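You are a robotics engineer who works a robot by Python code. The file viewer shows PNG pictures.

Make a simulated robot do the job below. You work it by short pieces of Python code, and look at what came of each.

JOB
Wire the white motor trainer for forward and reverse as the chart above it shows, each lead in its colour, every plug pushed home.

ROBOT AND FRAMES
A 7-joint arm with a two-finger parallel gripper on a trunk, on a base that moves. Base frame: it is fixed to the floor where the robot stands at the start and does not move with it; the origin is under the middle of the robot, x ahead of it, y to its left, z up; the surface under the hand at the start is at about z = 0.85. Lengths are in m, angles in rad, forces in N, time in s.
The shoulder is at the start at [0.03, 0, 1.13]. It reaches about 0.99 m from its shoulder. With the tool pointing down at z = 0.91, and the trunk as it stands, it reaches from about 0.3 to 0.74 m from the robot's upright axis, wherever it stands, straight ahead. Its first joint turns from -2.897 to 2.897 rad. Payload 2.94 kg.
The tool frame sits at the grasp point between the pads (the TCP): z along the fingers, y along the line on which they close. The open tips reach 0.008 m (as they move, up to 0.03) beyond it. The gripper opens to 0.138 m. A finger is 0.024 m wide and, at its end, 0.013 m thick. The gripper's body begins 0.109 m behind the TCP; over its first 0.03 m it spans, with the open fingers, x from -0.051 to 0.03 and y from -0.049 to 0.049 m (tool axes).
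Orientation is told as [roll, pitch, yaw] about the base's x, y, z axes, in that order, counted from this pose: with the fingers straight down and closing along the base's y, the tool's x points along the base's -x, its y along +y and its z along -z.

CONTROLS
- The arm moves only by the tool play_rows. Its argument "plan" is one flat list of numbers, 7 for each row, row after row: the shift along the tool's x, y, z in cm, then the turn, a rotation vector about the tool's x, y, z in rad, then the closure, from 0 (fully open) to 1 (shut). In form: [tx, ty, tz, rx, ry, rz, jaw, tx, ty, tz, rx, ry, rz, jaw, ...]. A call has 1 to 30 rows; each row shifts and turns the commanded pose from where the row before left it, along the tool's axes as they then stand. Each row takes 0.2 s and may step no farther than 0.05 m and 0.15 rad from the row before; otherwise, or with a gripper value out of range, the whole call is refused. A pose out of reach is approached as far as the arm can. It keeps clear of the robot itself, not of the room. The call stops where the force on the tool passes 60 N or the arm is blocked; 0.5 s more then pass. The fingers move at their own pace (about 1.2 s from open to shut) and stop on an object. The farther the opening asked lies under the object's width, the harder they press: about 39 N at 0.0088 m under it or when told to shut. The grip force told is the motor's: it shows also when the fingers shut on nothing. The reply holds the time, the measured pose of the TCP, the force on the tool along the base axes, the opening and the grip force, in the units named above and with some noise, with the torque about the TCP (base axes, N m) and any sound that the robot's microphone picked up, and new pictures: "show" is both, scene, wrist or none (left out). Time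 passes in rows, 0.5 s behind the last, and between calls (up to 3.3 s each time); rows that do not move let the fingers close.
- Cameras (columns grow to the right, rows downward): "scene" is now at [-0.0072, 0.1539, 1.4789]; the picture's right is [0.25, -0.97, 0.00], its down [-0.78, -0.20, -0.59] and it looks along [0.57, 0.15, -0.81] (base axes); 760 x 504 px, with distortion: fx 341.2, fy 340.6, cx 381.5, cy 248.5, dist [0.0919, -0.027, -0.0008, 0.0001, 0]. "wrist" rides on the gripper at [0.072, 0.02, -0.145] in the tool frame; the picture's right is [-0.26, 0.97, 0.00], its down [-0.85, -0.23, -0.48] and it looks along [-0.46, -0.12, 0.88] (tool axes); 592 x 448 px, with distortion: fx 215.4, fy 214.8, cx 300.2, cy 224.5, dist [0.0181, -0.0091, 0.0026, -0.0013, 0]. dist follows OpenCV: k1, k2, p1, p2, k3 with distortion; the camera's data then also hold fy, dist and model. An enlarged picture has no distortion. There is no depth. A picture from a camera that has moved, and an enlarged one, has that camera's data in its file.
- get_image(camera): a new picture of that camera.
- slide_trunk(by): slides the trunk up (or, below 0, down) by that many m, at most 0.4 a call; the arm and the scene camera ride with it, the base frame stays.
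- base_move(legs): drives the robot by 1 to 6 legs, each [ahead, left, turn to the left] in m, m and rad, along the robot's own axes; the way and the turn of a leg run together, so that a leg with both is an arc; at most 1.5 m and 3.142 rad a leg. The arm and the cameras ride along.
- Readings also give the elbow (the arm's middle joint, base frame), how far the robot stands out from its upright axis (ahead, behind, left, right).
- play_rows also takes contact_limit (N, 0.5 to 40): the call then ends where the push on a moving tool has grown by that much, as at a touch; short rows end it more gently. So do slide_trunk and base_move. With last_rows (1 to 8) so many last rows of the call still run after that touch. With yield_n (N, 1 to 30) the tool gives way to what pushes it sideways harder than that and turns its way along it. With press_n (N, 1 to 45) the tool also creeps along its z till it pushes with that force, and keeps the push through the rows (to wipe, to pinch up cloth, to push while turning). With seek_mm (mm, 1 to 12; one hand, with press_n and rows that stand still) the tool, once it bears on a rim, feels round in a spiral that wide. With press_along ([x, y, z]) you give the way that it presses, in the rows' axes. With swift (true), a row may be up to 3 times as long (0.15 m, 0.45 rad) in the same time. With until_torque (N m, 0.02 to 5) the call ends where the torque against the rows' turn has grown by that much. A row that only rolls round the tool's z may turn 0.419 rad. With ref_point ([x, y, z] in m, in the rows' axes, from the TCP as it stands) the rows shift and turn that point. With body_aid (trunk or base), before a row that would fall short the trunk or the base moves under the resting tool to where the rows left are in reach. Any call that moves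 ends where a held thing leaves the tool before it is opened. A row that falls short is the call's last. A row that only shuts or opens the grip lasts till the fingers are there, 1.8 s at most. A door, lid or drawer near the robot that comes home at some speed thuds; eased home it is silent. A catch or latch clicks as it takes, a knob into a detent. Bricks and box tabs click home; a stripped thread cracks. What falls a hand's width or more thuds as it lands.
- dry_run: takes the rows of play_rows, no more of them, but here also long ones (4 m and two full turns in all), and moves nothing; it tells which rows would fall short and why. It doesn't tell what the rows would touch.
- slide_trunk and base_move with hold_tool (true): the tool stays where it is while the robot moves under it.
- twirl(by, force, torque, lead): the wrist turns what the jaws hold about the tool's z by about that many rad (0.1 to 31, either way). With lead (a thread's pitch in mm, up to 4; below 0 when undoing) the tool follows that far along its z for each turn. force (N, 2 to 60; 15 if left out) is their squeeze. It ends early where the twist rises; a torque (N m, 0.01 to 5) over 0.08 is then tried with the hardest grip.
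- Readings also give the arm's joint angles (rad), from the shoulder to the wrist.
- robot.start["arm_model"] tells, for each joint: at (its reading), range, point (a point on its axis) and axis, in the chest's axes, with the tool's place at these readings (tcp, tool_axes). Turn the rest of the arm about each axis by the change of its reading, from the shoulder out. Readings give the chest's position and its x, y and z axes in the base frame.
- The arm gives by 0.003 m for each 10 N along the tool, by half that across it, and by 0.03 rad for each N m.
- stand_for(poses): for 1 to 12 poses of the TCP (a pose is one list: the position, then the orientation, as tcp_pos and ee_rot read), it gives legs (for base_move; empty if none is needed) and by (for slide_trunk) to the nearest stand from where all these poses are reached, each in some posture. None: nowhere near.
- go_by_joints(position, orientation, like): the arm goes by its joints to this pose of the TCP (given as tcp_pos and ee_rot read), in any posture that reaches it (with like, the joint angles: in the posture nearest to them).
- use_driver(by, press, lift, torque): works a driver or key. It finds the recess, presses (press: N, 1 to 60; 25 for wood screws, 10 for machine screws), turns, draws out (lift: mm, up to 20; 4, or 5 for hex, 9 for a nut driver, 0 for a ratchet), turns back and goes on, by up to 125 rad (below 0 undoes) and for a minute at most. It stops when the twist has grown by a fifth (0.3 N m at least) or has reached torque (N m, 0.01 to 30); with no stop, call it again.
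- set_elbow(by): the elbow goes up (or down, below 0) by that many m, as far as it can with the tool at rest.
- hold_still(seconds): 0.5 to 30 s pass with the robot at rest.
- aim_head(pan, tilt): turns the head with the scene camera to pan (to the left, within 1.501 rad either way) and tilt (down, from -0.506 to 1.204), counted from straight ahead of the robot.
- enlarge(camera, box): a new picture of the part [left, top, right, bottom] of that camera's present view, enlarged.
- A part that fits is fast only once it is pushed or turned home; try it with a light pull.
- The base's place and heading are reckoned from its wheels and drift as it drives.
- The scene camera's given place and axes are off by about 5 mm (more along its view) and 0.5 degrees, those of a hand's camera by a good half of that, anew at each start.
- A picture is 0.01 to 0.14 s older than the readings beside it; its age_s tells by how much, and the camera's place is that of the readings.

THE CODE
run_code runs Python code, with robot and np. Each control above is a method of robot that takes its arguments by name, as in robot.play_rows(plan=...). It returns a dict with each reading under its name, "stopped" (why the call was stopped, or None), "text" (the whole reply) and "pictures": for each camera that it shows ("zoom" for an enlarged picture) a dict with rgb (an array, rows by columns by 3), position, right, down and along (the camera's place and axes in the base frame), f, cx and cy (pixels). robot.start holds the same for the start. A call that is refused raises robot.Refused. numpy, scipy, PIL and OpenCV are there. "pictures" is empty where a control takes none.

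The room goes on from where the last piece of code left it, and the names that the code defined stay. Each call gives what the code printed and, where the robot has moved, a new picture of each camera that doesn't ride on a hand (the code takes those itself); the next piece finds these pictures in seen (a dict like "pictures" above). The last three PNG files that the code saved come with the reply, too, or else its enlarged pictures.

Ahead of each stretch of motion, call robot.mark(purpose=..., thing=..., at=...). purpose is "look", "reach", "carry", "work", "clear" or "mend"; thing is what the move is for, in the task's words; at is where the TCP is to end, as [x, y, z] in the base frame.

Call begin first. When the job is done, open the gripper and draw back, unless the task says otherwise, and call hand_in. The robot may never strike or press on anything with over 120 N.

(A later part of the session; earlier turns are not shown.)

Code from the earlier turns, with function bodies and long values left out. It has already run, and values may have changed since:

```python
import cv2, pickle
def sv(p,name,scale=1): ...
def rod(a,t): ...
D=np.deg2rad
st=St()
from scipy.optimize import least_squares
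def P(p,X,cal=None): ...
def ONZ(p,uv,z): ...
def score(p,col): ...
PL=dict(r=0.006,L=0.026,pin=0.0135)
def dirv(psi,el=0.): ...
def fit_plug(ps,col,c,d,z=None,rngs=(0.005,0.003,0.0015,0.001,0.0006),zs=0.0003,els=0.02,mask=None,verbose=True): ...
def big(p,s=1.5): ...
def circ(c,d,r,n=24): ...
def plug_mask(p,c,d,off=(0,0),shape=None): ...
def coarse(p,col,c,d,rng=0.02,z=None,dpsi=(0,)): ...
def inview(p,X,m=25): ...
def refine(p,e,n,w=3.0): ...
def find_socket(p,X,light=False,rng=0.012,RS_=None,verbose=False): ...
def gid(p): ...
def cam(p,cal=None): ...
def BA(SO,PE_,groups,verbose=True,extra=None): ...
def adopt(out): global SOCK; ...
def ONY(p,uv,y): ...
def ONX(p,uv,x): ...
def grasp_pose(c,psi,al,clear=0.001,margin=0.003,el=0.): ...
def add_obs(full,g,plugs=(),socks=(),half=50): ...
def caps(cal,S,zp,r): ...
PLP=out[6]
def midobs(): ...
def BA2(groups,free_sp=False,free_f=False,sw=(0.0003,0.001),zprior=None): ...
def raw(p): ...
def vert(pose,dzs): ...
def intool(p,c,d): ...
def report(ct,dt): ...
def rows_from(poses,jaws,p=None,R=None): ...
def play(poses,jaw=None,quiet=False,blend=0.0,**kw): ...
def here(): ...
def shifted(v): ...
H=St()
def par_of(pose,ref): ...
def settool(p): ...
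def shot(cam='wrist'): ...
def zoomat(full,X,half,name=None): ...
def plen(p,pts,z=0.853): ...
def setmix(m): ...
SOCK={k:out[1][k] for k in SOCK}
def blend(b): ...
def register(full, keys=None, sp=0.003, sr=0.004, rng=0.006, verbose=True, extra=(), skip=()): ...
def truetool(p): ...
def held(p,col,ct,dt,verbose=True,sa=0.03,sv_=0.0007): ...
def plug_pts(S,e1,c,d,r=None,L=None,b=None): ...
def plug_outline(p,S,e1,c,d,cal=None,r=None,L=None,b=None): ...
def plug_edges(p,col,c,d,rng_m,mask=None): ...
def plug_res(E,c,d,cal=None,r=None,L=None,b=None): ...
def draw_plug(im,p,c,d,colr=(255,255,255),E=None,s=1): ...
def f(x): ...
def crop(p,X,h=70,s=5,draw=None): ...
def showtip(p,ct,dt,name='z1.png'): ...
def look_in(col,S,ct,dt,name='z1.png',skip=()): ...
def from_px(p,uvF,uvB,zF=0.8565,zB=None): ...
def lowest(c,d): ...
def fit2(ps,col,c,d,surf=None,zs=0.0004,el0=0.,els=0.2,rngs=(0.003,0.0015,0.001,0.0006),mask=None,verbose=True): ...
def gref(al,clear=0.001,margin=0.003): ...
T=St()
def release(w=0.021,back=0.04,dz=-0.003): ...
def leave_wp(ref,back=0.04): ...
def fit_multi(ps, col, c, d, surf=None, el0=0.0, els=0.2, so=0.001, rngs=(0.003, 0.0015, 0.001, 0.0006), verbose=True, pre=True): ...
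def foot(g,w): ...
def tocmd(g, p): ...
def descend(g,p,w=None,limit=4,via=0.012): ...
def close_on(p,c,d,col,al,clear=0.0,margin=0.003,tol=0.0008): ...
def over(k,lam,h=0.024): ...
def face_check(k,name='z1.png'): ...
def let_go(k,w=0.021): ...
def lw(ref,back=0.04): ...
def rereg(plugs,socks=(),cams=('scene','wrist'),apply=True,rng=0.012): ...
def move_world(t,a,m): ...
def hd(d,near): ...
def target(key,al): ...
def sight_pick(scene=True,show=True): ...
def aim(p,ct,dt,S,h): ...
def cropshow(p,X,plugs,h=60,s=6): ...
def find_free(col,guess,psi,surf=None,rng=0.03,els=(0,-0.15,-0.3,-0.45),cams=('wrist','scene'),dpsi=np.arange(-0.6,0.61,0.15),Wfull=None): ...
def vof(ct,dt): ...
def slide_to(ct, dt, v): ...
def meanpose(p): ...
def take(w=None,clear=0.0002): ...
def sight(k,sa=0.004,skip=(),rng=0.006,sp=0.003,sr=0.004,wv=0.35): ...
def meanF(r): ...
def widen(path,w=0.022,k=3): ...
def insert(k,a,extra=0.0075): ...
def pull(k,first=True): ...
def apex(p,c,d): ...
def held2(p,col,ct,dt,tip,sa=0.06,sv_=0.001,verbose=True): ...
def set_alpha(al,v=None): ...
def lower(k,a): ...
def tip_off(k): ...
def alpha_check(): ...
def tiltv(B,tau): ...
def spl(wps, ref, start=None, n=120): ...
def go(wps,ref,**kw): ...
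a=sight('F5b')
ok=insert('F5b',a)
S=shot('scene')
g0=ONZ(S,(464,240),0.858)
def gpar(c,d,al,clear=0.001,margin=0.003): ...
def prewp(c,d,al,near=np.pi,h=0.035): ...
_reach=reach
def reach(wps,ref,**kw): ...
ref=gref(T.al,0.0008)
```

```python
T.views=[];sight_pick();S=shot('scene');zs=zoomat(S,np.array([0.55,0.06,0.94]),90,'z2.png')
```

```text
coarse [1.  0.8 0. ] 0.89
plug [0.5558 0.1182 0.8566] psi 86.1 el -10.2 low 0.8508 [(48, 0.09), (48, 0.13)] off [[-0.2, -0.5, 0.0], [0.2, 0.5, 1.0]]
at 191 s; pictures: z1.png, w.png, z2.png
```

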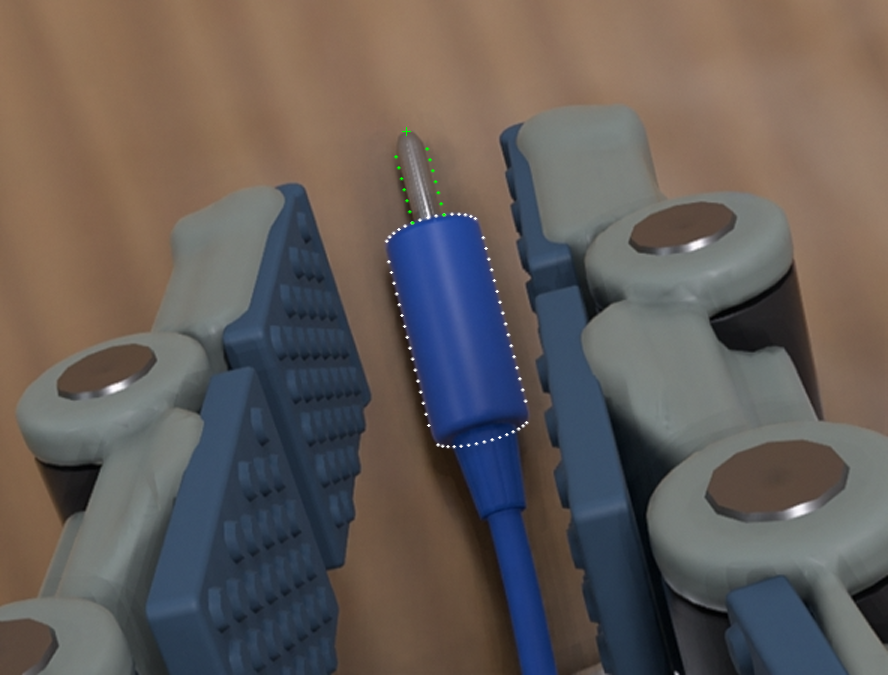

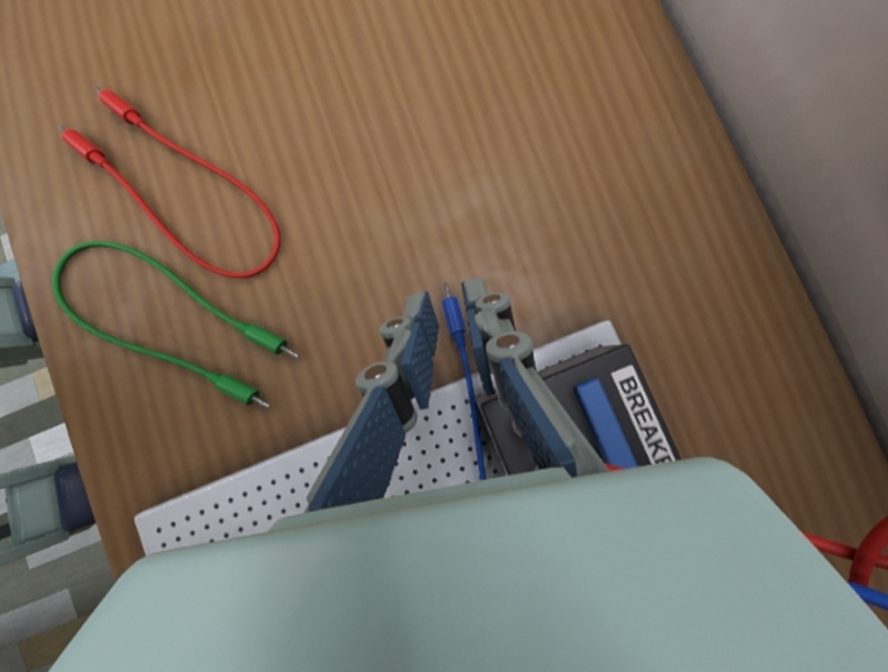

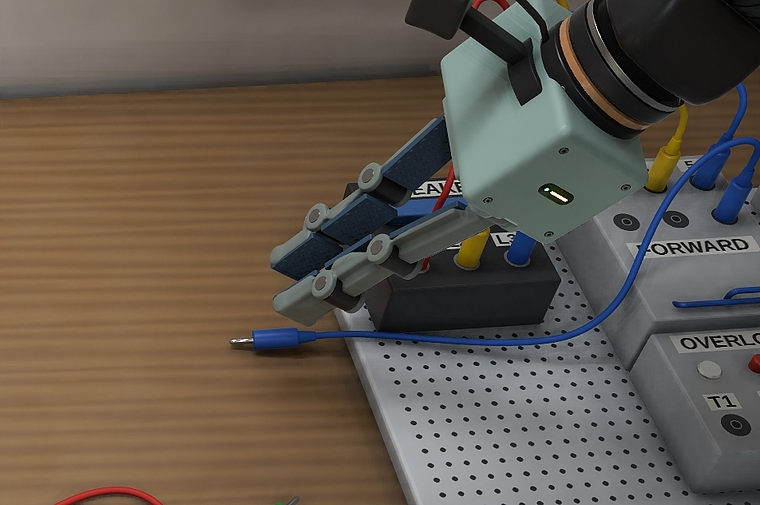

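```python
T.g=gpar(T.c1,T.d1,T.al,0.0008)
print(take(clear=0.0008));alpha_check()
S=shot('scene');zs=zoomat(S,np.array([0.55,0.06,0.92]),75,'z2.png')
```

```text
t 193.1 stop: None | p [0.5489, 0.0919, 0.8853] rpy [0.161, 0.544, -1.533] F [0.7, 1.1, 0.0] M [0.0, 0.01, 0.01] w 0.0189 gf 0.0 q [1.023, 1.072, 0.925, 1.573, -0.288, 0.862, 1.36]
   > joints allow a turn about the tool's z of: [2.443, -4.887]
   err [-2.4  0.3 -0.1] [ 0.0006  0.0005 -0.0017]
plug [0.5566 0.1193 0.8567] psi 85.6 el -10.2 low 0.8509 [(46, 0.38)]
tool c [ 6.9459  0.2934 39.3154] alpha 48.2 dy 0.006 | axis over C1 5.0 face past C2 3.1
trim [ 0.3  0.1 -0.2]
t 193.6 stop: None | p [0.549, 0.0919, 0.8853] rpy [0.161, 0.544, -1.533] F [0.2, -0.5, -0.3] M [0.03, 0.02, -0.01] w 0.0119 gf 37.1 q [1.023, 1.072, 0.925, 1.573, -0.288, 0.862, 1.36]
   > mean force: [-0.09, -0.1, -0.04]
   > joints allow a turn about the tool's z of: [2.443, -4.887]
   err [-2.3  0.3 -0.1] [ 0.0006  0.0005 -0.0017]
held n 24 moved [-0.33 -0.24  1.  ] tool c [ 6.6188 -0.2431 40.3161] alpha 48.1 dy 0.000 | axis over C1 4.0 face past C2 3.5
held n 24 moved [-1.12 -0.41  3.34] tool c [ 5.5026 -0.6553 43.6577] alpha 48.1 dy 0.004 | axis over C1 0.8 face past C2 4.9
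v by size 0.8 by height 5.6 -> 3.7
True
apex 13.8 grad 0.54 alpha 48.1 -> 48.7
at 194 s; pictures: scene, z1.png, z2.png
```

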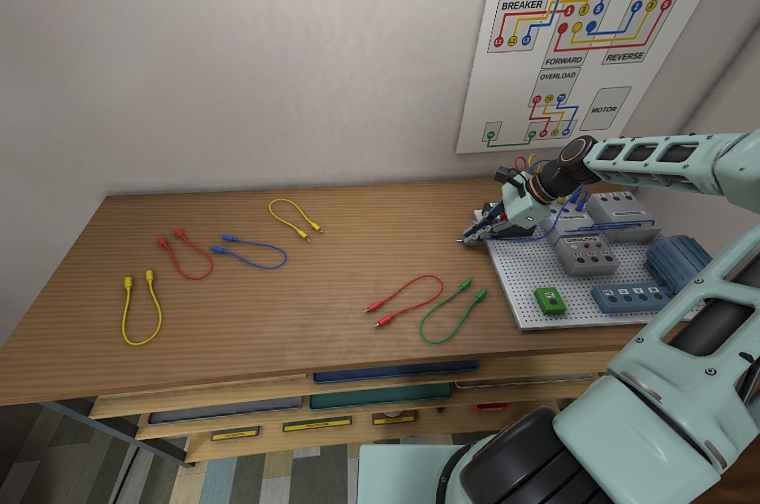

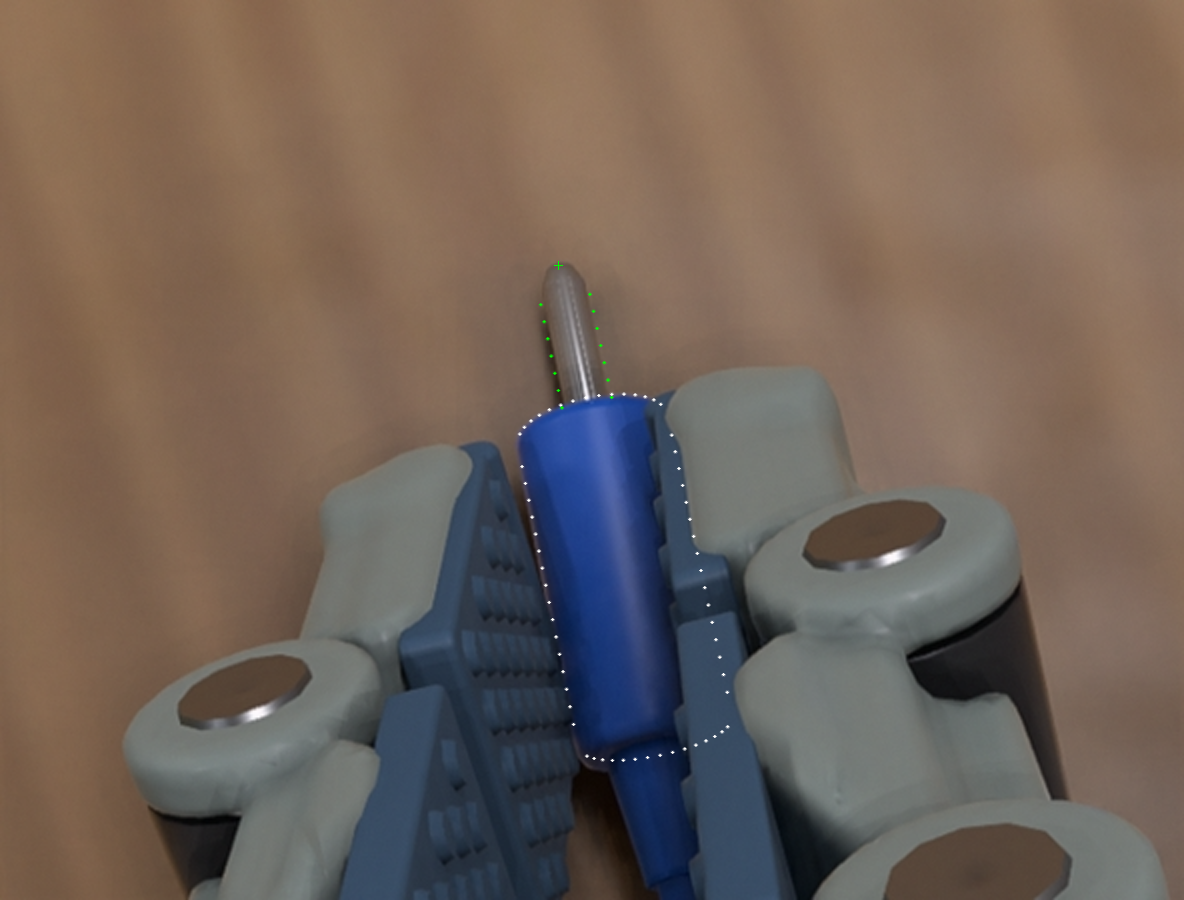

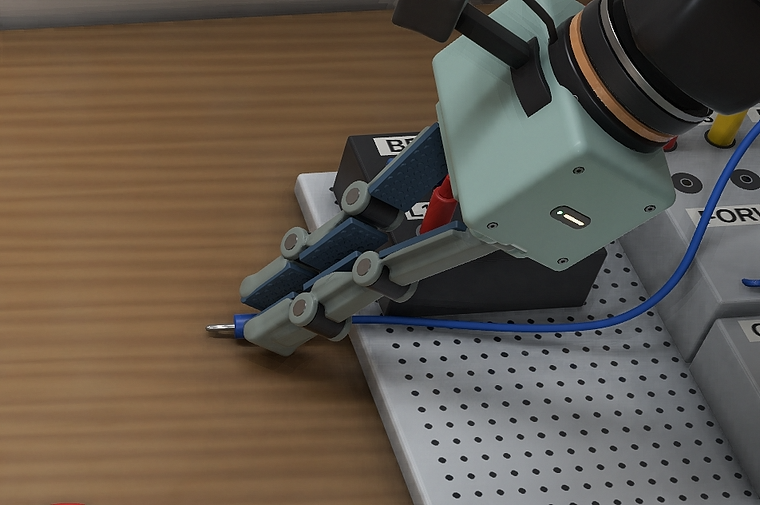

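```python
print(st.p, st.cp, st.tilt, H.ct,H.dt,np.degrees(H.al),H.col, getattr(T,'roll',None))
```

```text
[0.551  0.0931 0.8862] [0.5513 0.0916 0.8854] [-0.0111 -0.1392] [ 0.0065 -0.0003  0.0407] [0.7446 0.0037 0.6675] 48.12844047295506 b 0.13962634015954636
at 194 s; pictures: none, as the robot has not moved
```

```python
H.ct=slide_to(H.ct,H.dt,0.0053);print(H.ct,vof(H.ct,H.dt))
S=shot('scene');sv(S,'s.png',2);W=shot();sv(W,'w.png',1.5)
print(SOCK);print(PLP)
```

```text
[ 0.0071 -0.0002  0.039 ] (np.float64(0.005300000000000002), array([ 0.6675,  0.    , -0.7446]))
{'L1': array([0.573 , 0.0276, 0.9027]), 'L2': array([ 0.5755, -0.0023,  0.9027]), 'L3': array([ 0.5779, -0.0322,  0.9027]), 'F1a': array([ 0.6316, -0.099 ,  0.9087]), 'F3a': array([ 0.634 , -0.1289,  0.9087]), 'F5a': array([ 0.6365, -0.1588,  0.9087]), 'F1b': array([ 0.6016, -0.1015,  0.9087]), 'F3b': array([ 0.6041, -0.1314,  0.9087]), 'F5b': array([ 0.6066, -0.1613,  0.9087]), 'T1': array([ 0.4543, -0.1138,  0.9005]), 'T2': array([ 0.4568, -0.1437,  0.9005]), 'T3': array([ 0.4593, -0.1736,  0.9005]), 'MPE': array([ 0.3624, -0.1435,  0.8904]), 'U': array([ 0.3649, -0.1734,  0.8904]), 'V': array([ 0.3674, -0.2033,  0.8904]), 'W': array([ 0.3698, -0.2332,  0.8904]), 'R1': array([ 0.6429, -0.2365,  0.9087]), 'R3': array([ 0.6454, -0.2664,  0.9087]), 'R5': array([ 0.6479, -0.2963,  0.9087]), 'PE': array([ 0.3591, -0.0304,  0.8845])}
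{'Ra1': (array([0.6863, 0.1125, 0.8566]), array([0.0865, 0.9963, 0.0016])), 'Ra2': (array([0.7267, 0.1092, 0.8565]), array([ 0.1108,  0.9937, -0.014 ])), 'Ba1': (array([0.6359, 0.1019, 0.8564]), array([-0.1451, -0.9891, -0.0252])), 'Ba2': (array([0.596 , 0.1093, 0.8567]), array([-0.1706, -0.9853, -0.0016])), 'G1': (array([0.4307, 0.1201, 0.8565]), array([ 0.7037, -0.7104, -0.0015])), 'G2': (array([0.4023, 0.0916, 0.8565]), array([ 0.7104, -0.7038, -0.0018])), 'Rb1': (array([0.356 , 0.3445, 0.8568]), array([-0.5528,  0.8333,  0.0045])), 'Rb2': (array([0.3226, 0.3224, 0.8567]), array([-0.5448,  0.8386,  0.0048])), 'Bb1': (array([0.5565, 0.3348, 0.8565]), array([ 0.7771,  0.6294, -0.0087])), 'Bb2': (array([0.5316, 0.3664, 0.8567]), array([0.7813, 0.6242, 0.0027])), 'Ya1': (array([0.5933, 0.4776, 0.8567]), array([-0.7296, -0.6839,  0.0013])), 'Ya2': (array([0.5658, 0.5068, 0.8567]), array([-0.7231, -0.6907,  0.0028])), 'Yb1': (array([0.307 , 0.5195, 0.8566]), array([-0.3783, -0.9257,  0.001 ])), 'Yb2': (array([0.2699, 0.535 , 0.8566]), array([-0.3699, -0.9291,  0.002 ])), 'Bc1': (array([0.5691, 0.7092, 0.8564]), array([ 0.3549,  0.9347, -0.0174])), 'Bc2': (array([0.5312, 0.7225, 0.8564]), array([ 0.3585,  0.9334, -0.0169])), 'Rc1': (array([0.5897, 0.8293, 0.8568]), array([0.6991, 0.7151, 0.0008])), 'Rc2': (array([0.5611, 0.8575, 0.8568]), array([0.7041, 0.7101, 0.001 ])), 'Yc1': (array([0.4595, 0.838 , 0.8567]), array([0.895, 0.446, 0.001])), 'Yc2': (array([0.4416, 0.874 , 0.8567]), array([0.8984, 0.4391, 0.0015]))}
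at 194 s; pictures: s.png, w.png
```

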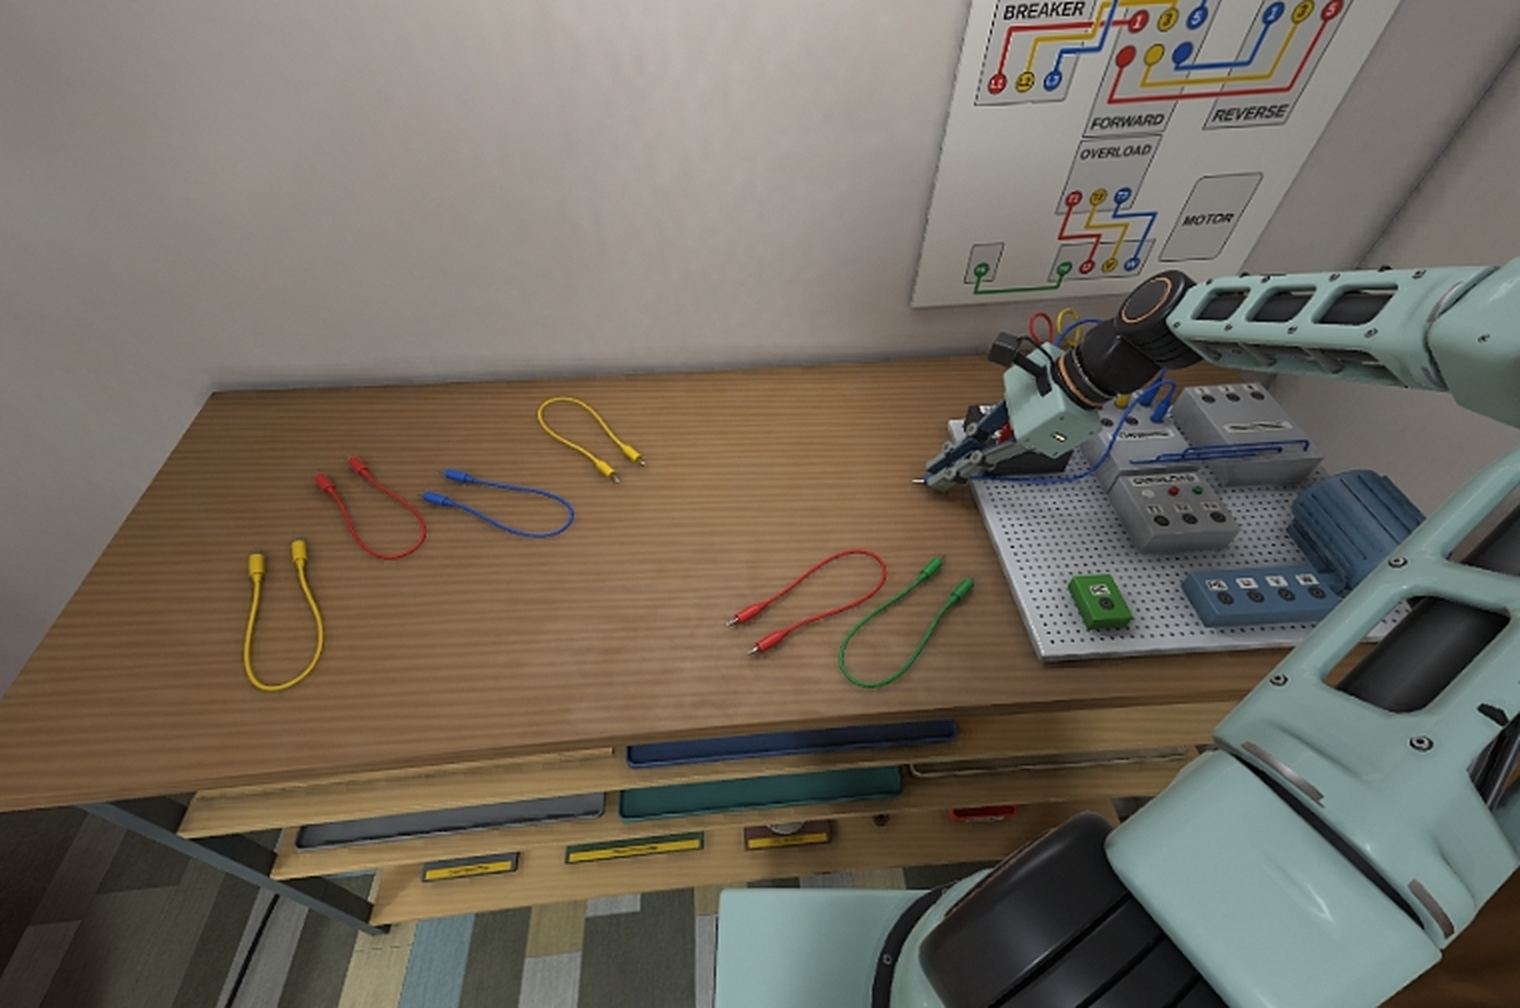

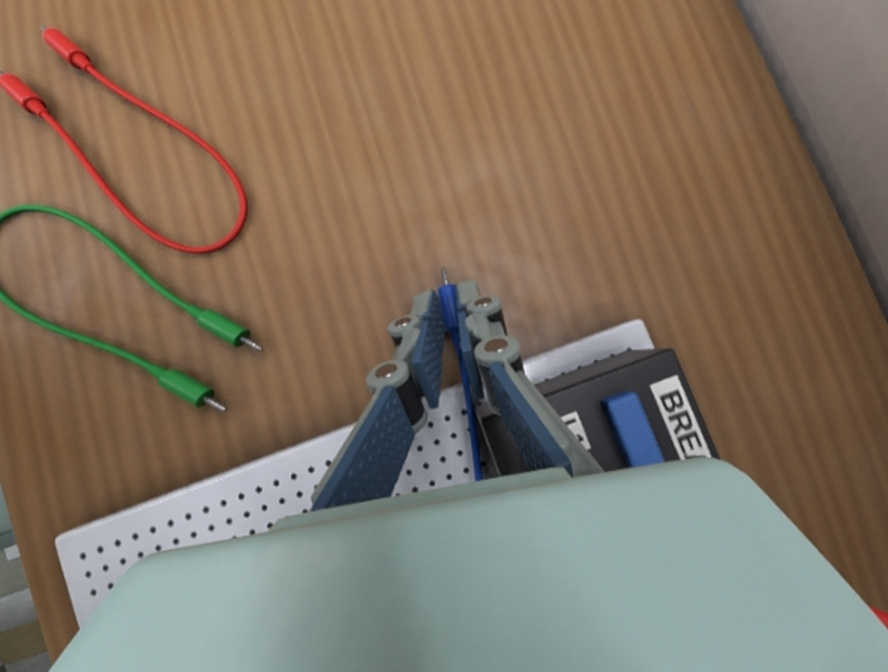

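```python
T.roll=0.
blend(0.5);E_=np.pi/2+H.al
print(par_of(here(),H.ct))
robot.mark(purpose='carry',thing='blue lead plug to REVERSE 1',at=list(SOCK['R1']+[-0.03,0,0.05]))
wps=[[0.545,0.11,0.895,D(88),D(53),*tiltv(176,7)],[0.505,0.06,0.96,D(110),D(76),*tiltv(176,3)],[0.485,-0.05,1.01,D(148),D(106)],[0.535,-0.185,1.005,D(173),D(130)],[0.625,-0.235,0.968,D(178),E_],over('R1',178)]
r=go(wps,H.ct,show=True,vmax=0.033)
```

```text
[0.5563 0.1186 0.8565 1.5255 1.0167]
rows 22
[ 0.99  1.01  0.82  1.54 -0.08  0.92  1.21] e0.0000 elb [ 0.21 -0.07  1.3 ] wr [ 0.511 -0.066  1.124]
[ 0.88  0.78  0.68  1.5  -0.06  1.13  1.1 ] e0.0000 elb [ 0.2  -0.01  1.37] wr [ 0.519 -0.053  1.218]
[ 0.73  0.59  0.54  1.56 -0.19  1.13  0.93] e0.0000 elb [0.19 0.05 1.41] wr [ 0.511 -0.003  1.279]
[ 0.72  0.41  0.47  1.7  -0.27  0.98  0.62] e0.0000 elb [0.15 0.08 1.45] wr [0.468 0.011 1.311]
[ 0.89  0.28  0.45  1.9  -0.2   0.62  0.12] e0.0000 elb [0.11 0.09 1.47] wr [ 0.394 -0.028  1.303]
[ 1.34  0.46  0.73  1.87  0.08  0.36 -0.64] e0.0000 elb [0.08 0.01 1.44] wr [ 0.345 -0.132  1.261]
[ 1.41  0.82  0.86  1.62  0.    0.32 -0.87] e0.0000 elb [ 0.08 -0.09  1.36] wr [ 0.373 -0.212  1.206]
[ 1.29  1.01  0.83  1.45 -0.09  0.29 -0.87] e0.0000 elb [ 0.12 -0.12  1.3 ] wr [ 0.416 -0.228  1.146]
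[ 1.3   1.01  0.84  1.45 -0.12  0.29 -0.84] e0.0000 elb [ 0.12 -0.12  1.3 ] wr [ 0.416 -0.228  1.146]
dry: every row is in reach
t 198.5 stop: None | p [0.6171, -0.2368, 0.9642] rpy [0.0, -0.839, -0.034] F [0.2, 0.9, 0.0] M [0.01, -0.02, -0.04] w 0.0119 gf 38.7 q [1.456, 1.241, 1.218, 1.449, -1.026, 0.449, -0.206]
   > joints allow a turn about the tool's z of: [4.712, -2.967]
   err [-1.5 -1.3  0.2] [0.     0.001  0.0009]
at 198 s; pictures: scene
```

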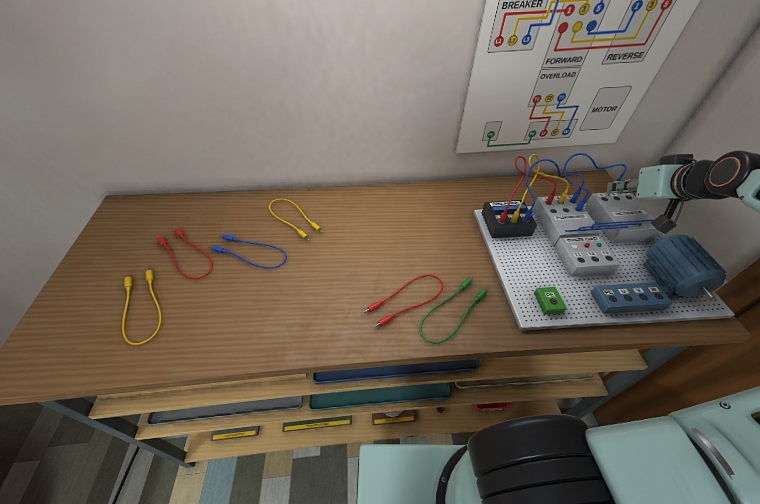

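```python
a=sight('R1')
S=shot('scene');zoomat(S,SOCK['R1']+[0,0.06,0.03],90,'s.png')
```

```text
reg [-0.18  0.51 -0.71 -0.8  -0.15 -2.64] sd [0.44 0.63 0.21 3.26 1.77 1.56]
    {'F1b': [-0.0, 0.0], 'F3b': [0.0, 0.0], 'R1': [0.0, -0.1], 'R3': [-0.0, -0.1], 'R5': [0.0, 0.1]}
held n 24 moved [-1.49 -0.12  3.97] tool c [ 5.6122 -0.2826 42.9784] alpha 48.1 dy 0.043 | axis over C1 1.4 face past C2 4.6
v grasp 5.3 now 1.4; sideways slip 0.32
tip-socket [ 0.79 -1.7  10.84] tilt [-0.01   0.001  0.   ]
at 198 s; pictures: z1.png, w.png, s.png
```

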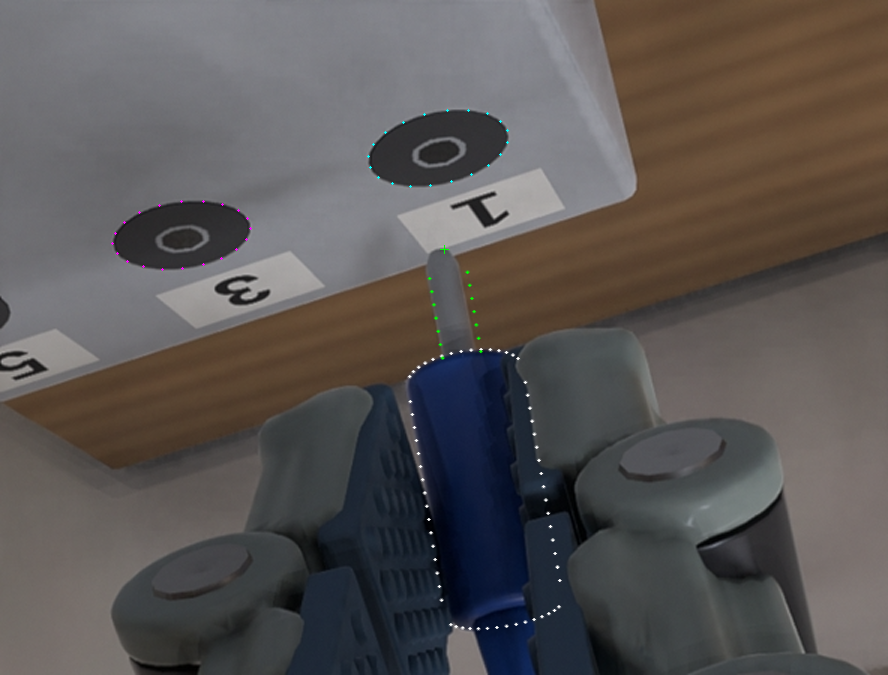

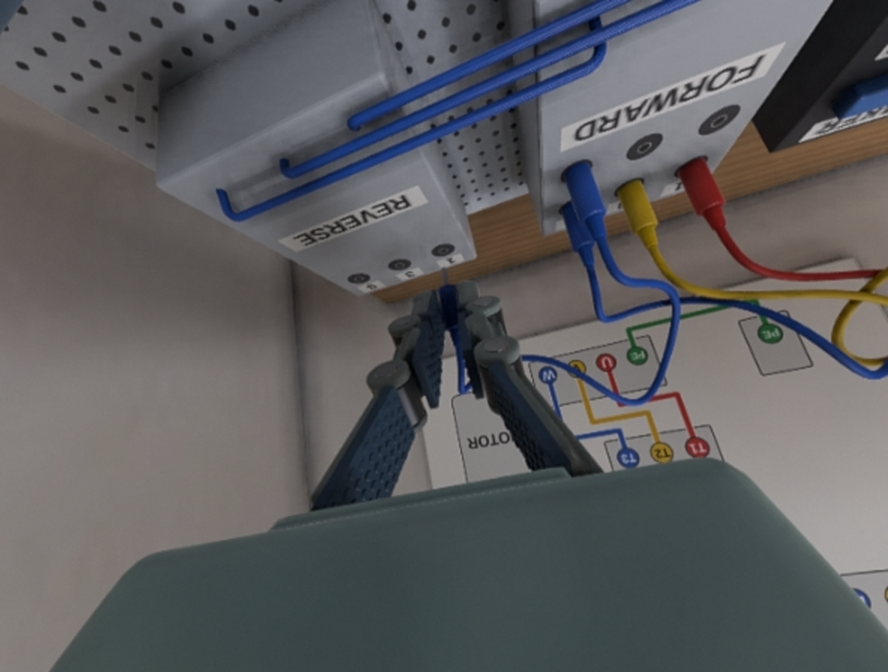

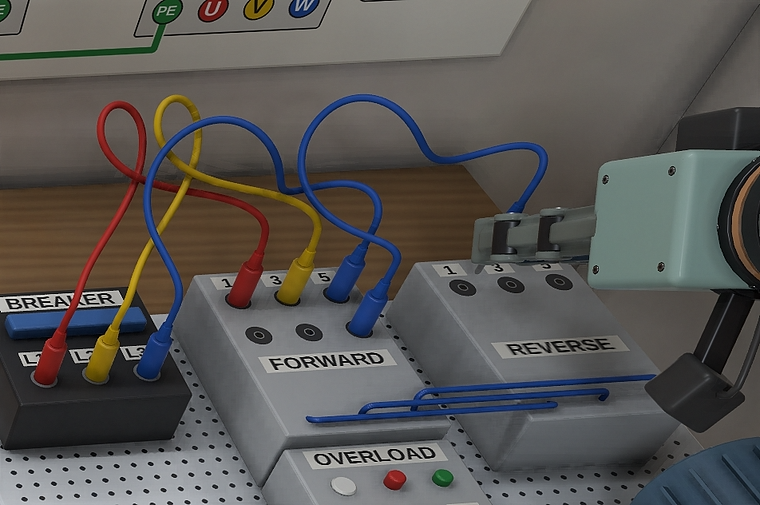

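```python
S=shot('scene');zs=zoomat(S,SOCK['R1']+[0,-0.01,0.01],63);register(S,keys=['R1','R3','R5','F1b','F3b'],extra=[zs])
z=H.z;tp,tR=truetool(z)
im=big(zs,1)
uv=P(zs,SOCK['R1']+[0,0,0.012])[0];print(uv)
x0,y0=int(uv[0]-60),int(uv[1]-50);cr=cv2.resize(zs['rgb'][y0:y0+100,x0:x0+120],None,fx=8,fy=8,interpolation=cv2.INTER_CUBIC).copy()
for v,col in ((0.0014,(255,0,0)),(0.0035,(0,255,0)),(0.0056,(0,128,255))):
    c=slide_to(H.c2,H.d2,v);t=tp+tR@(c+H.d2*PL['pin']);u=P(zs,t)[0];print(v,np.round((t-SOCK['R1'])*1e3,1),u)
    cv2.circle(cr,(int((u[0]-x0+0.5)*8),int((u[1]-y0+0.5)*8)),3,col,-1)
from PIL import Image
Image.fromarray(cr).save('z2.png')
```

```text
reg [ 0.97 -0.25  0.29  0.07 -0.07 -0.54] sd [1.23 2.13 2.53 2.74 2.04 1.25]
    {'R1': [-0.1, 0.0], 'R3': [-0.0, -0.0], 'R5': [0.0, -0.0], 'F1b': [0.0, -0.0], 'F3b': [0.1, 0.0]}
[356.8624 241.1189]
0.0014 [ 3.3 -2.1  9.8] [355.8502 240.0186]
0.0035 [ 1.2 -1.8 10.7] [358.3204 241.6906]
0.0056 [-0.9 -1.5 11.5] [360.8023 243.3705]
at 198 s; pictures: z2.png
```

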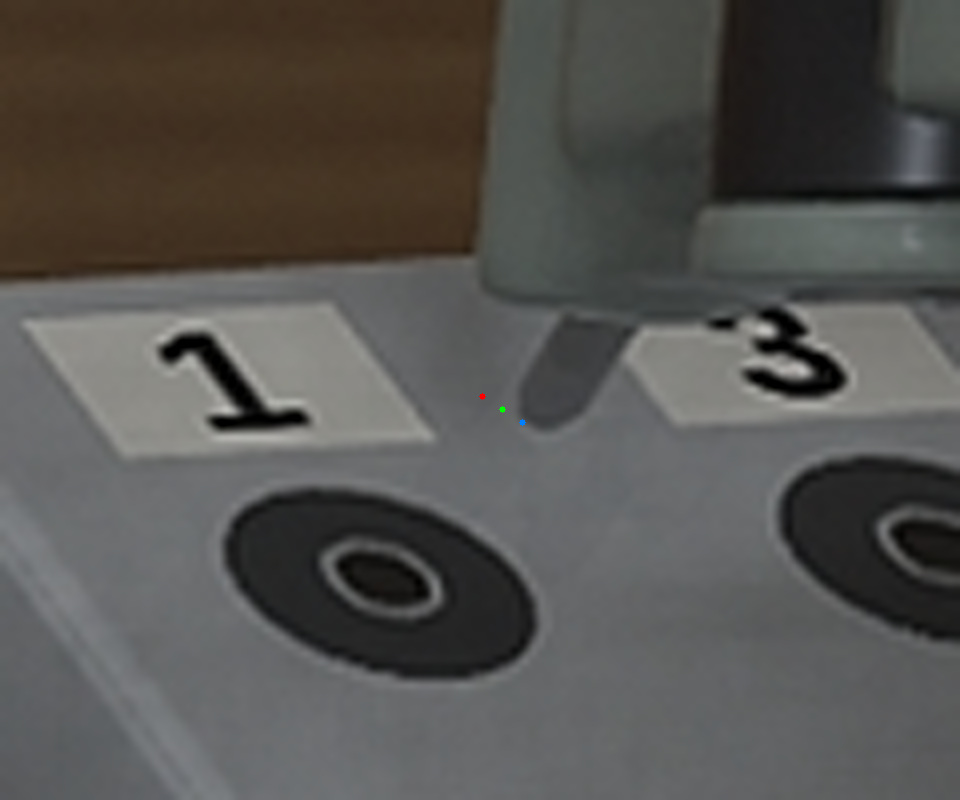

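```python
uw=np.array([(441+0.5)/1.5-0.5,(250+0.5)/1.5-0.5]);us=np.array([x0+534/8-0.5,y0+425/8-0.5])
def tri2(obs,X0):
    s=least_squares(lambda X:np.concatenate([P(p,X0+X*1e-3)[0]-u for p,u in obs]),np.zeros(3));return X0+s.x*1e-3,s.fun
X,res=tri2([(z,uw),(zs,us)],SOCK['R1']+[0,0,0.011]);print(np.round((X-SOCK['R1'])*1e3,2),res)
tt=tR.T@(X-tp);print(tt, slide_to(H.c2,H.d2,0.0056)+H.d2*PL['pin'], H.d2)
```

```text
[-1.36 -1.71 11.95] [ 0.019  -0.109   0.1255 -0.2442]
[0.0175 0.0005 0.0474] [0.0175 0.0008 0.048 ] [0.7434 0.0428 0.6675]
at 198 s; pictures: none, as the robot has not moved
```

```python
H.ct=slide_to(H.c2,H.d2,0.0059);H.ct[1]-=0.0002
H.c2=H.ct.copy();a=aim(z,H.c2,H.d2,SOCK['R1'],0.002)
lower('R1',a);a=sight('R1',wv=0.0)
```

```text
tip-socket [-1.18 -1.62 11.67] tilt [-0.01   0.001  0.   ]
t 199.4 stop: None | p [0.6192, -0.2332, 0.9553] rpy [-0.013, -0.84, -0.024] F [-0.4, 0.0, -0.6] M [0.0, -0.01, 0.0] w 0.0119 gf 38.7 q [1.442, 1.241, 1.192, 1.454, -1.04, 0.421, -0.19]
   > joints allow a turn about the tool's z of: [4.712, -2.967]
   err [-0.6  0.2 -0. ] [ 0.0016 -0.0003  0.0012]
reg [-0.   -0.49 -0.74 -0.08  1.16 -1.35] sd [0.41 0.61 0.18 3.21 1.72 1.53]
    {'F1b': [0.1, -0.0], 'F3b': [-0.2, 0.0], 'R1': [0.1, -0.1], 'R3': [0.1, 0.0], 'R5': [-0.2, 0.0]}
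held n 24 moved [-1.63 -0.25  4.81] tool c [ 5.5885 -0.2528 43.138 ] alpha 48.1 dy 0.045 | axis over C1 1.2 face past C2 4.7
v grasp 5.9 now 1.2; sideways slip 0.24
tip-socket [1.05 0.88 2.31] tilt [-0.003  0.     0.   ]
at 199 s; pictures: scene, z1.png, w.png
```

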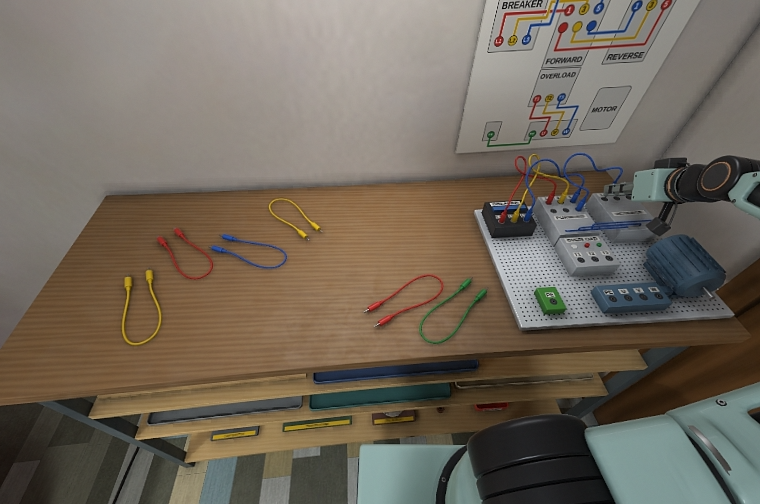

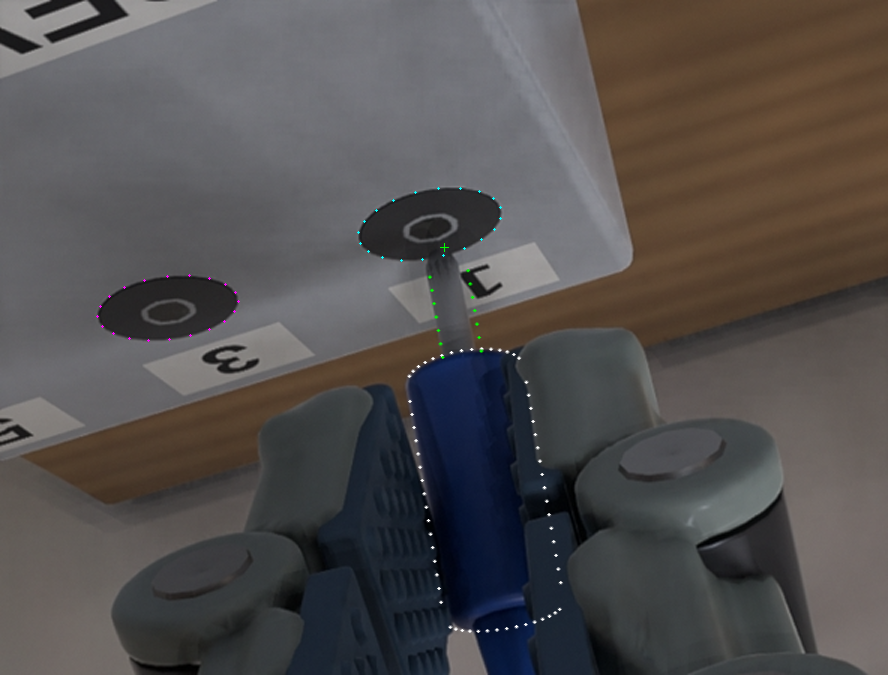

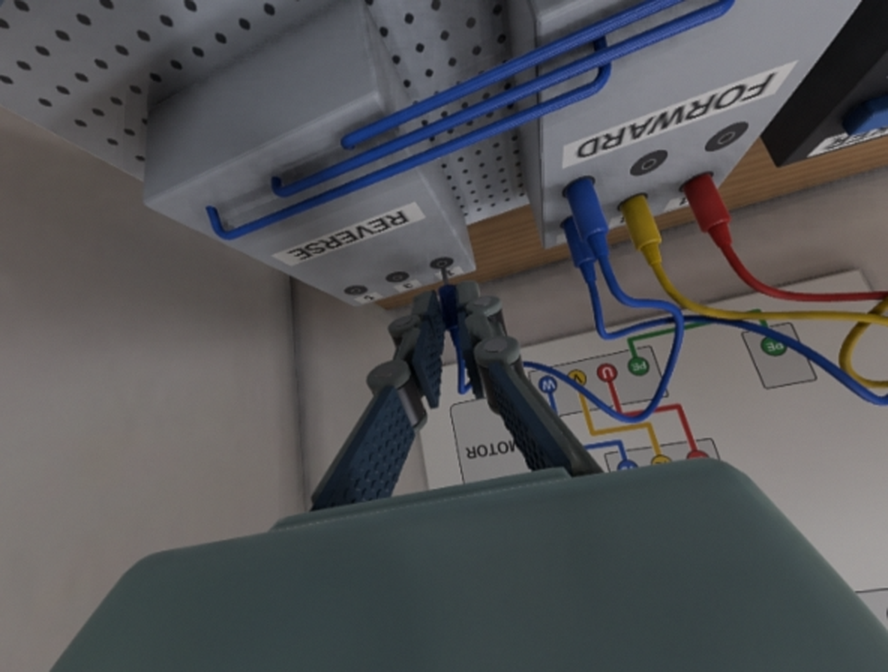

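```python
a=(a[0]+np.array([0.0001,0.0003,0]),a[1])
ok=insert('R1',a);print(ok,H.snap)
if ok or H.snap: print(pull('R1'))
```

```text
t 200.7 stop: None | p [0.6188, -0.2355, 0.9489] rpy [-0.013, -0.845, -0.022] F [1.6, 0.2, 1.9] M [0.04, -0.13, 0.04] w 0.0119 gf 38.6 q [1.445, 1.251, 1.185, 1.459, -1.042, 0.405, -0.197]
   > joints allow a turn about the tool's z of: [4.712, -2.967]
   err [-0.1 -1.7  1.9] [ 0.0046 -0.0056  0.0032]
t 202.3 stop: None | p [0.6193, -0.2344, 0.9379] rpy [-0.023, -0.851, -0.015] F [-1.3, 2.1, 9.8] M [0.03, -0.21, 0.1] w 0.0119 gf 38.6 q [1.438, 1.258, 1.159, 1.464, -1.054, 0.372, -0.192]
   > joints allow a turn about the tool's z of: [4.887, -2.967]
   > heard: snap
   err [-0.6 -0.5  6.4] [-0.0021 -0.0114  0.0028]
held n 24 moved [-0.56 -0.35  1.49] tool c [ 6.6835 -0.1089 39.8536] alpha 47.9 dy 0.010 | axis over C1 4.5 face past C2 3.3
face-socket [ 1.33 -0.12 -0.55]
True True
t 203.2 stop: None | p [0.6195, -0.2345, 0.9381] rpy [-0.02, -0.844, -0.015] F [0.6, -0.1, 2.9] M [0.03, -0.16, 0.04] w 0.0119 gf 38.9 q [1.436, 1.255, 1.161, 1.463, -1.049, 0.382, -0.194]
   > mean force: [1.01, 1.32, 3.14]
   > joints allow a turn about the tool's z of: [4.887, -2.967]
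   err [-0.4 -0.6 -0.6] [-0.     -0.0045  0.005 ]
t 203.9 stop: None | p [0.6196, -0.2345, 0.9383] rpy [-0.02, -0.837, -0.016] F [-0.3, 1.7, -0.8] M [0.08, -0.06, 0.0] w 0.0119 gf 38.8 q [1.435, 1.253, 1.162, 1.459, -1.045, 0.391, -0.195]
   > mean force: [0.59, 1.69, -0.48]
   > joints allow a turn about the tool's z of: [4.887, -2.967]
   err [-0.3 -0.6 -2.2] [0.0001 0.0025 0.004 ]
held n 24 moved [-0.77 -0.39  1.94] tool c [ 6.4724 -0.1472 40.3008] alpha 47.9 dy 0.011 | axis over C1 4.0 face past C2 3.5
face-socket [ 1.68 -0.17 -0.68]
(np.True_, array([ 0.59,  1.69, -0.48]))
at 204 s; pictures: scene, z1.png
```

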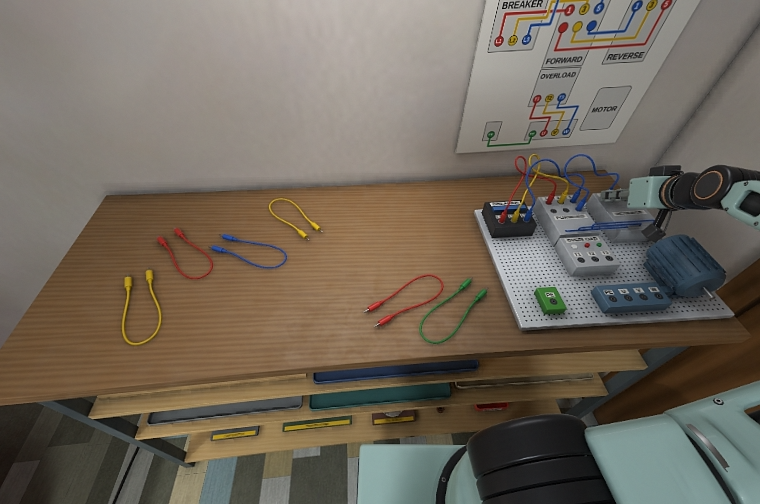

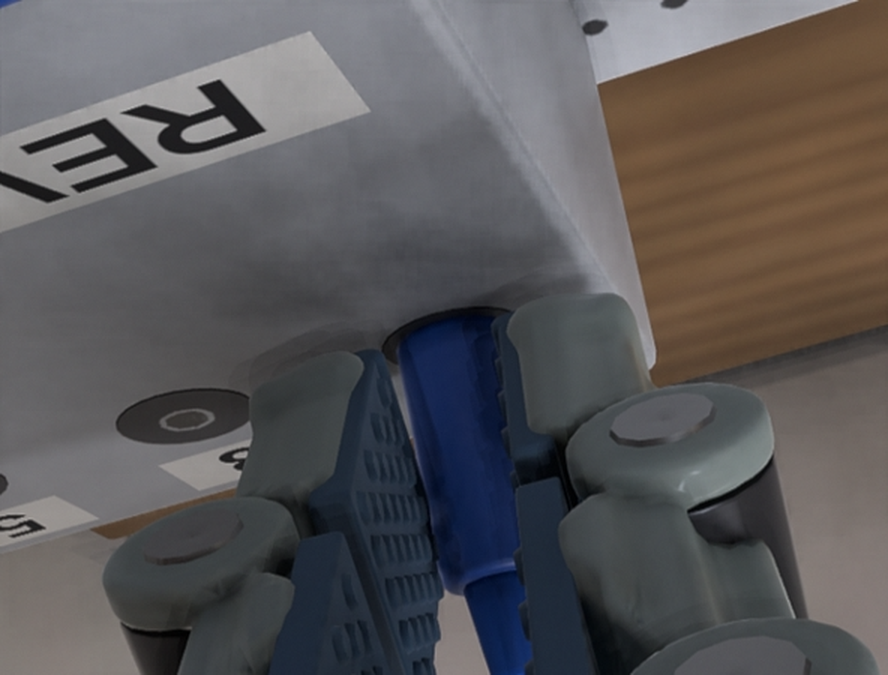

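```python
print(pull('R1',first=False))
ref=target('Yc1',45)
print(T.c,np.degrees(hd(T.d,D(380))))
```

```text
t 204.6 stop: None | p [0.6181, -0.234, 0.9389] rpy [-0.018, -0.83, -0.018] F [0.6, 2.4, -4.3] M [0.1, 0.13, 0.06] w 0.0119 gf 39.1 q [1.435, 1.251, 1.164, 1.456, -1.042, 0.4, -0.197]
   > mean force: [0.48, 2.43, -4.5]
   > joints allow a turn about the tool's z of: [4.887, -2.967]
   err [-1.8 -0.1 -3.4] [0.0016 0.0095 0.0035]
held n 23 moved [-0.36 -0.25  0.8 ] tool c [ 6.8791 -0.0089 39.1583] alpha 47.9 dy 0.009 | axis over C1 5.1 face past C2 3.0
face-socket [ 0.58 -0.03 -0.18]
(np.True_, array([ 0.48,  2.43, -4.5 ]))
[0.4595 0.838  0.8567] 386.4873987393298
at 205 s; pictures: scene, z1.png
```

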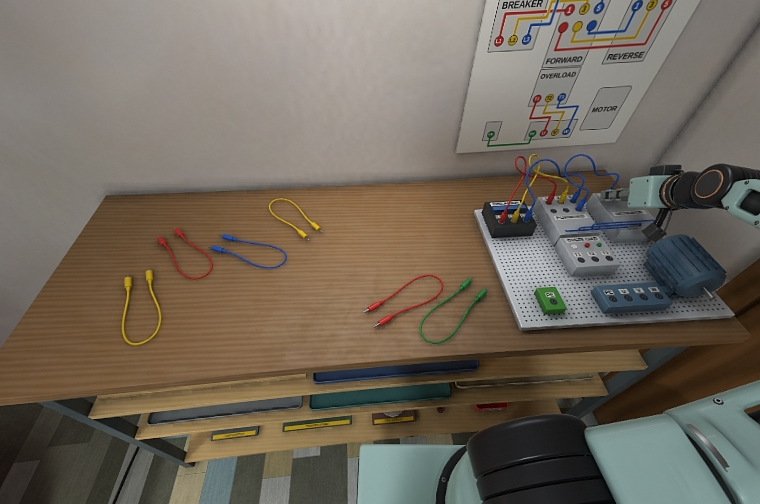

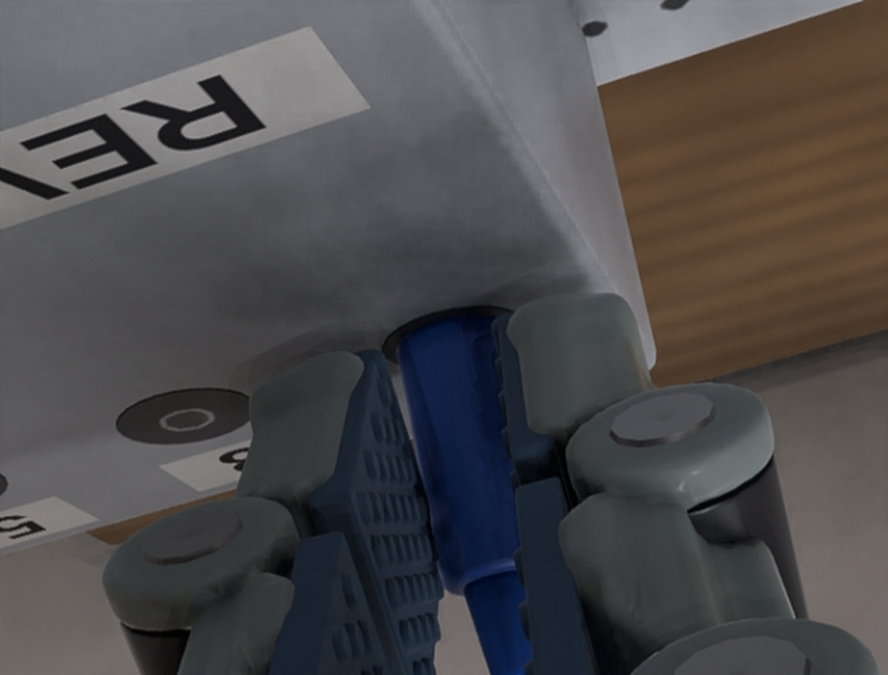

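```python
w0=lw(ref,0.055);print(w0)
wps=[w0,[0.52,-0.17,1.03,D(195),D(122)],[0.46,0.05,1.06,D(245),D(97)],[0.45,0.40,1.03,D(315),D(70)],[0.45,0.72,0.95,D(372),D(51)],prewp(T.c,T.d,T.al,D(380))]
p=go(wps,ref,show=True,run=False)
```

```text
[ 0.6039 -0.2332  0.9484  3.1067  2.4105]
rows 35
[ 1.46  1.16  1.1   1.51 -0.86  0.35 -0.3 ] e0.0000 elb [ 0.08 -0.15  1.26] wr [ 0.402 -0.225  1.137]
[ 1.63  0.98  1.25  1.6  -0.62  0.62 -0.51] e0.0000 elb [ 0.03 -0.12  1.32] wr [ 0.353 -0.224  1.24 ]
[ 1.57  0.83  1.28  1.54 -0.49  1.02 -0.75] e0.0000 elb [ 0.05 -0.09  1.36] wr [ 0.38  -0.188  1.321]
[ 1.46  0.68  1.28  1.6  -0.44  1.19 -0.94] e0.0000 elb [ 0.07 -0.05  1.4 ] wr [ 0.417 -0.099  1.356]
[ 1.27  0.55  1.29  1.7  -0.45  1.26 -1.06] e0.0000 elb [0.1  0.   1.43] wr [0.448 0.03  1.37 ]
[ 0.98  0.46  1.26  1.77 -0.5   1.27 -1.13] e0.0000 elb [0.13 0.06 1.45] wr [0.455 0.18  1.366]
[ 0.59  0.43  1.18  1.8  -0.61  1.27 -1.14] e0.0000 elb [0.17 0.12 1.45] wr [0.43  0.327 1.351]
[ 0.18  0.48  1.06  1.78 -0.77  1.27 -1.15] e0.0000 elb [0.2  0.18 1.44] wr [0.383 0.455 1.326]
[-0.19  0.56  0.92  1.73 -0.96  1.23 -1.2 ] e0.0000 elb [0.21 0.25 1.42] wr [0.326 0.555 1.293]
[-0.48  0.65  0.77  1.67 -1.16  1.11 -1.29] e0.0000 elb [0.21 0.31 1.4 ] wr [0.279 0.624 1.246]
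[-0.72  0.78  0.59  1.56 -1.34  0.92 -1.36] e0.0000 elb [0.21 0.38 1.37] wr [0.254 0.677 1.189]
[-0.92  0.96  0.39  1.34 -1.46  0.72 -1.41] e0.0000 elb [0.19 0.44 1.31] wr [0.257 0.73  1.119]
[-1.01  0.98  0.25  1.3  -1.39  0.63 -1.43] e0.0000 elb [0.18 0.46 1.3 ] wr [0.259 0.738 1.107]
dry: every row is in reach
at 205 s; pictures: scene
```

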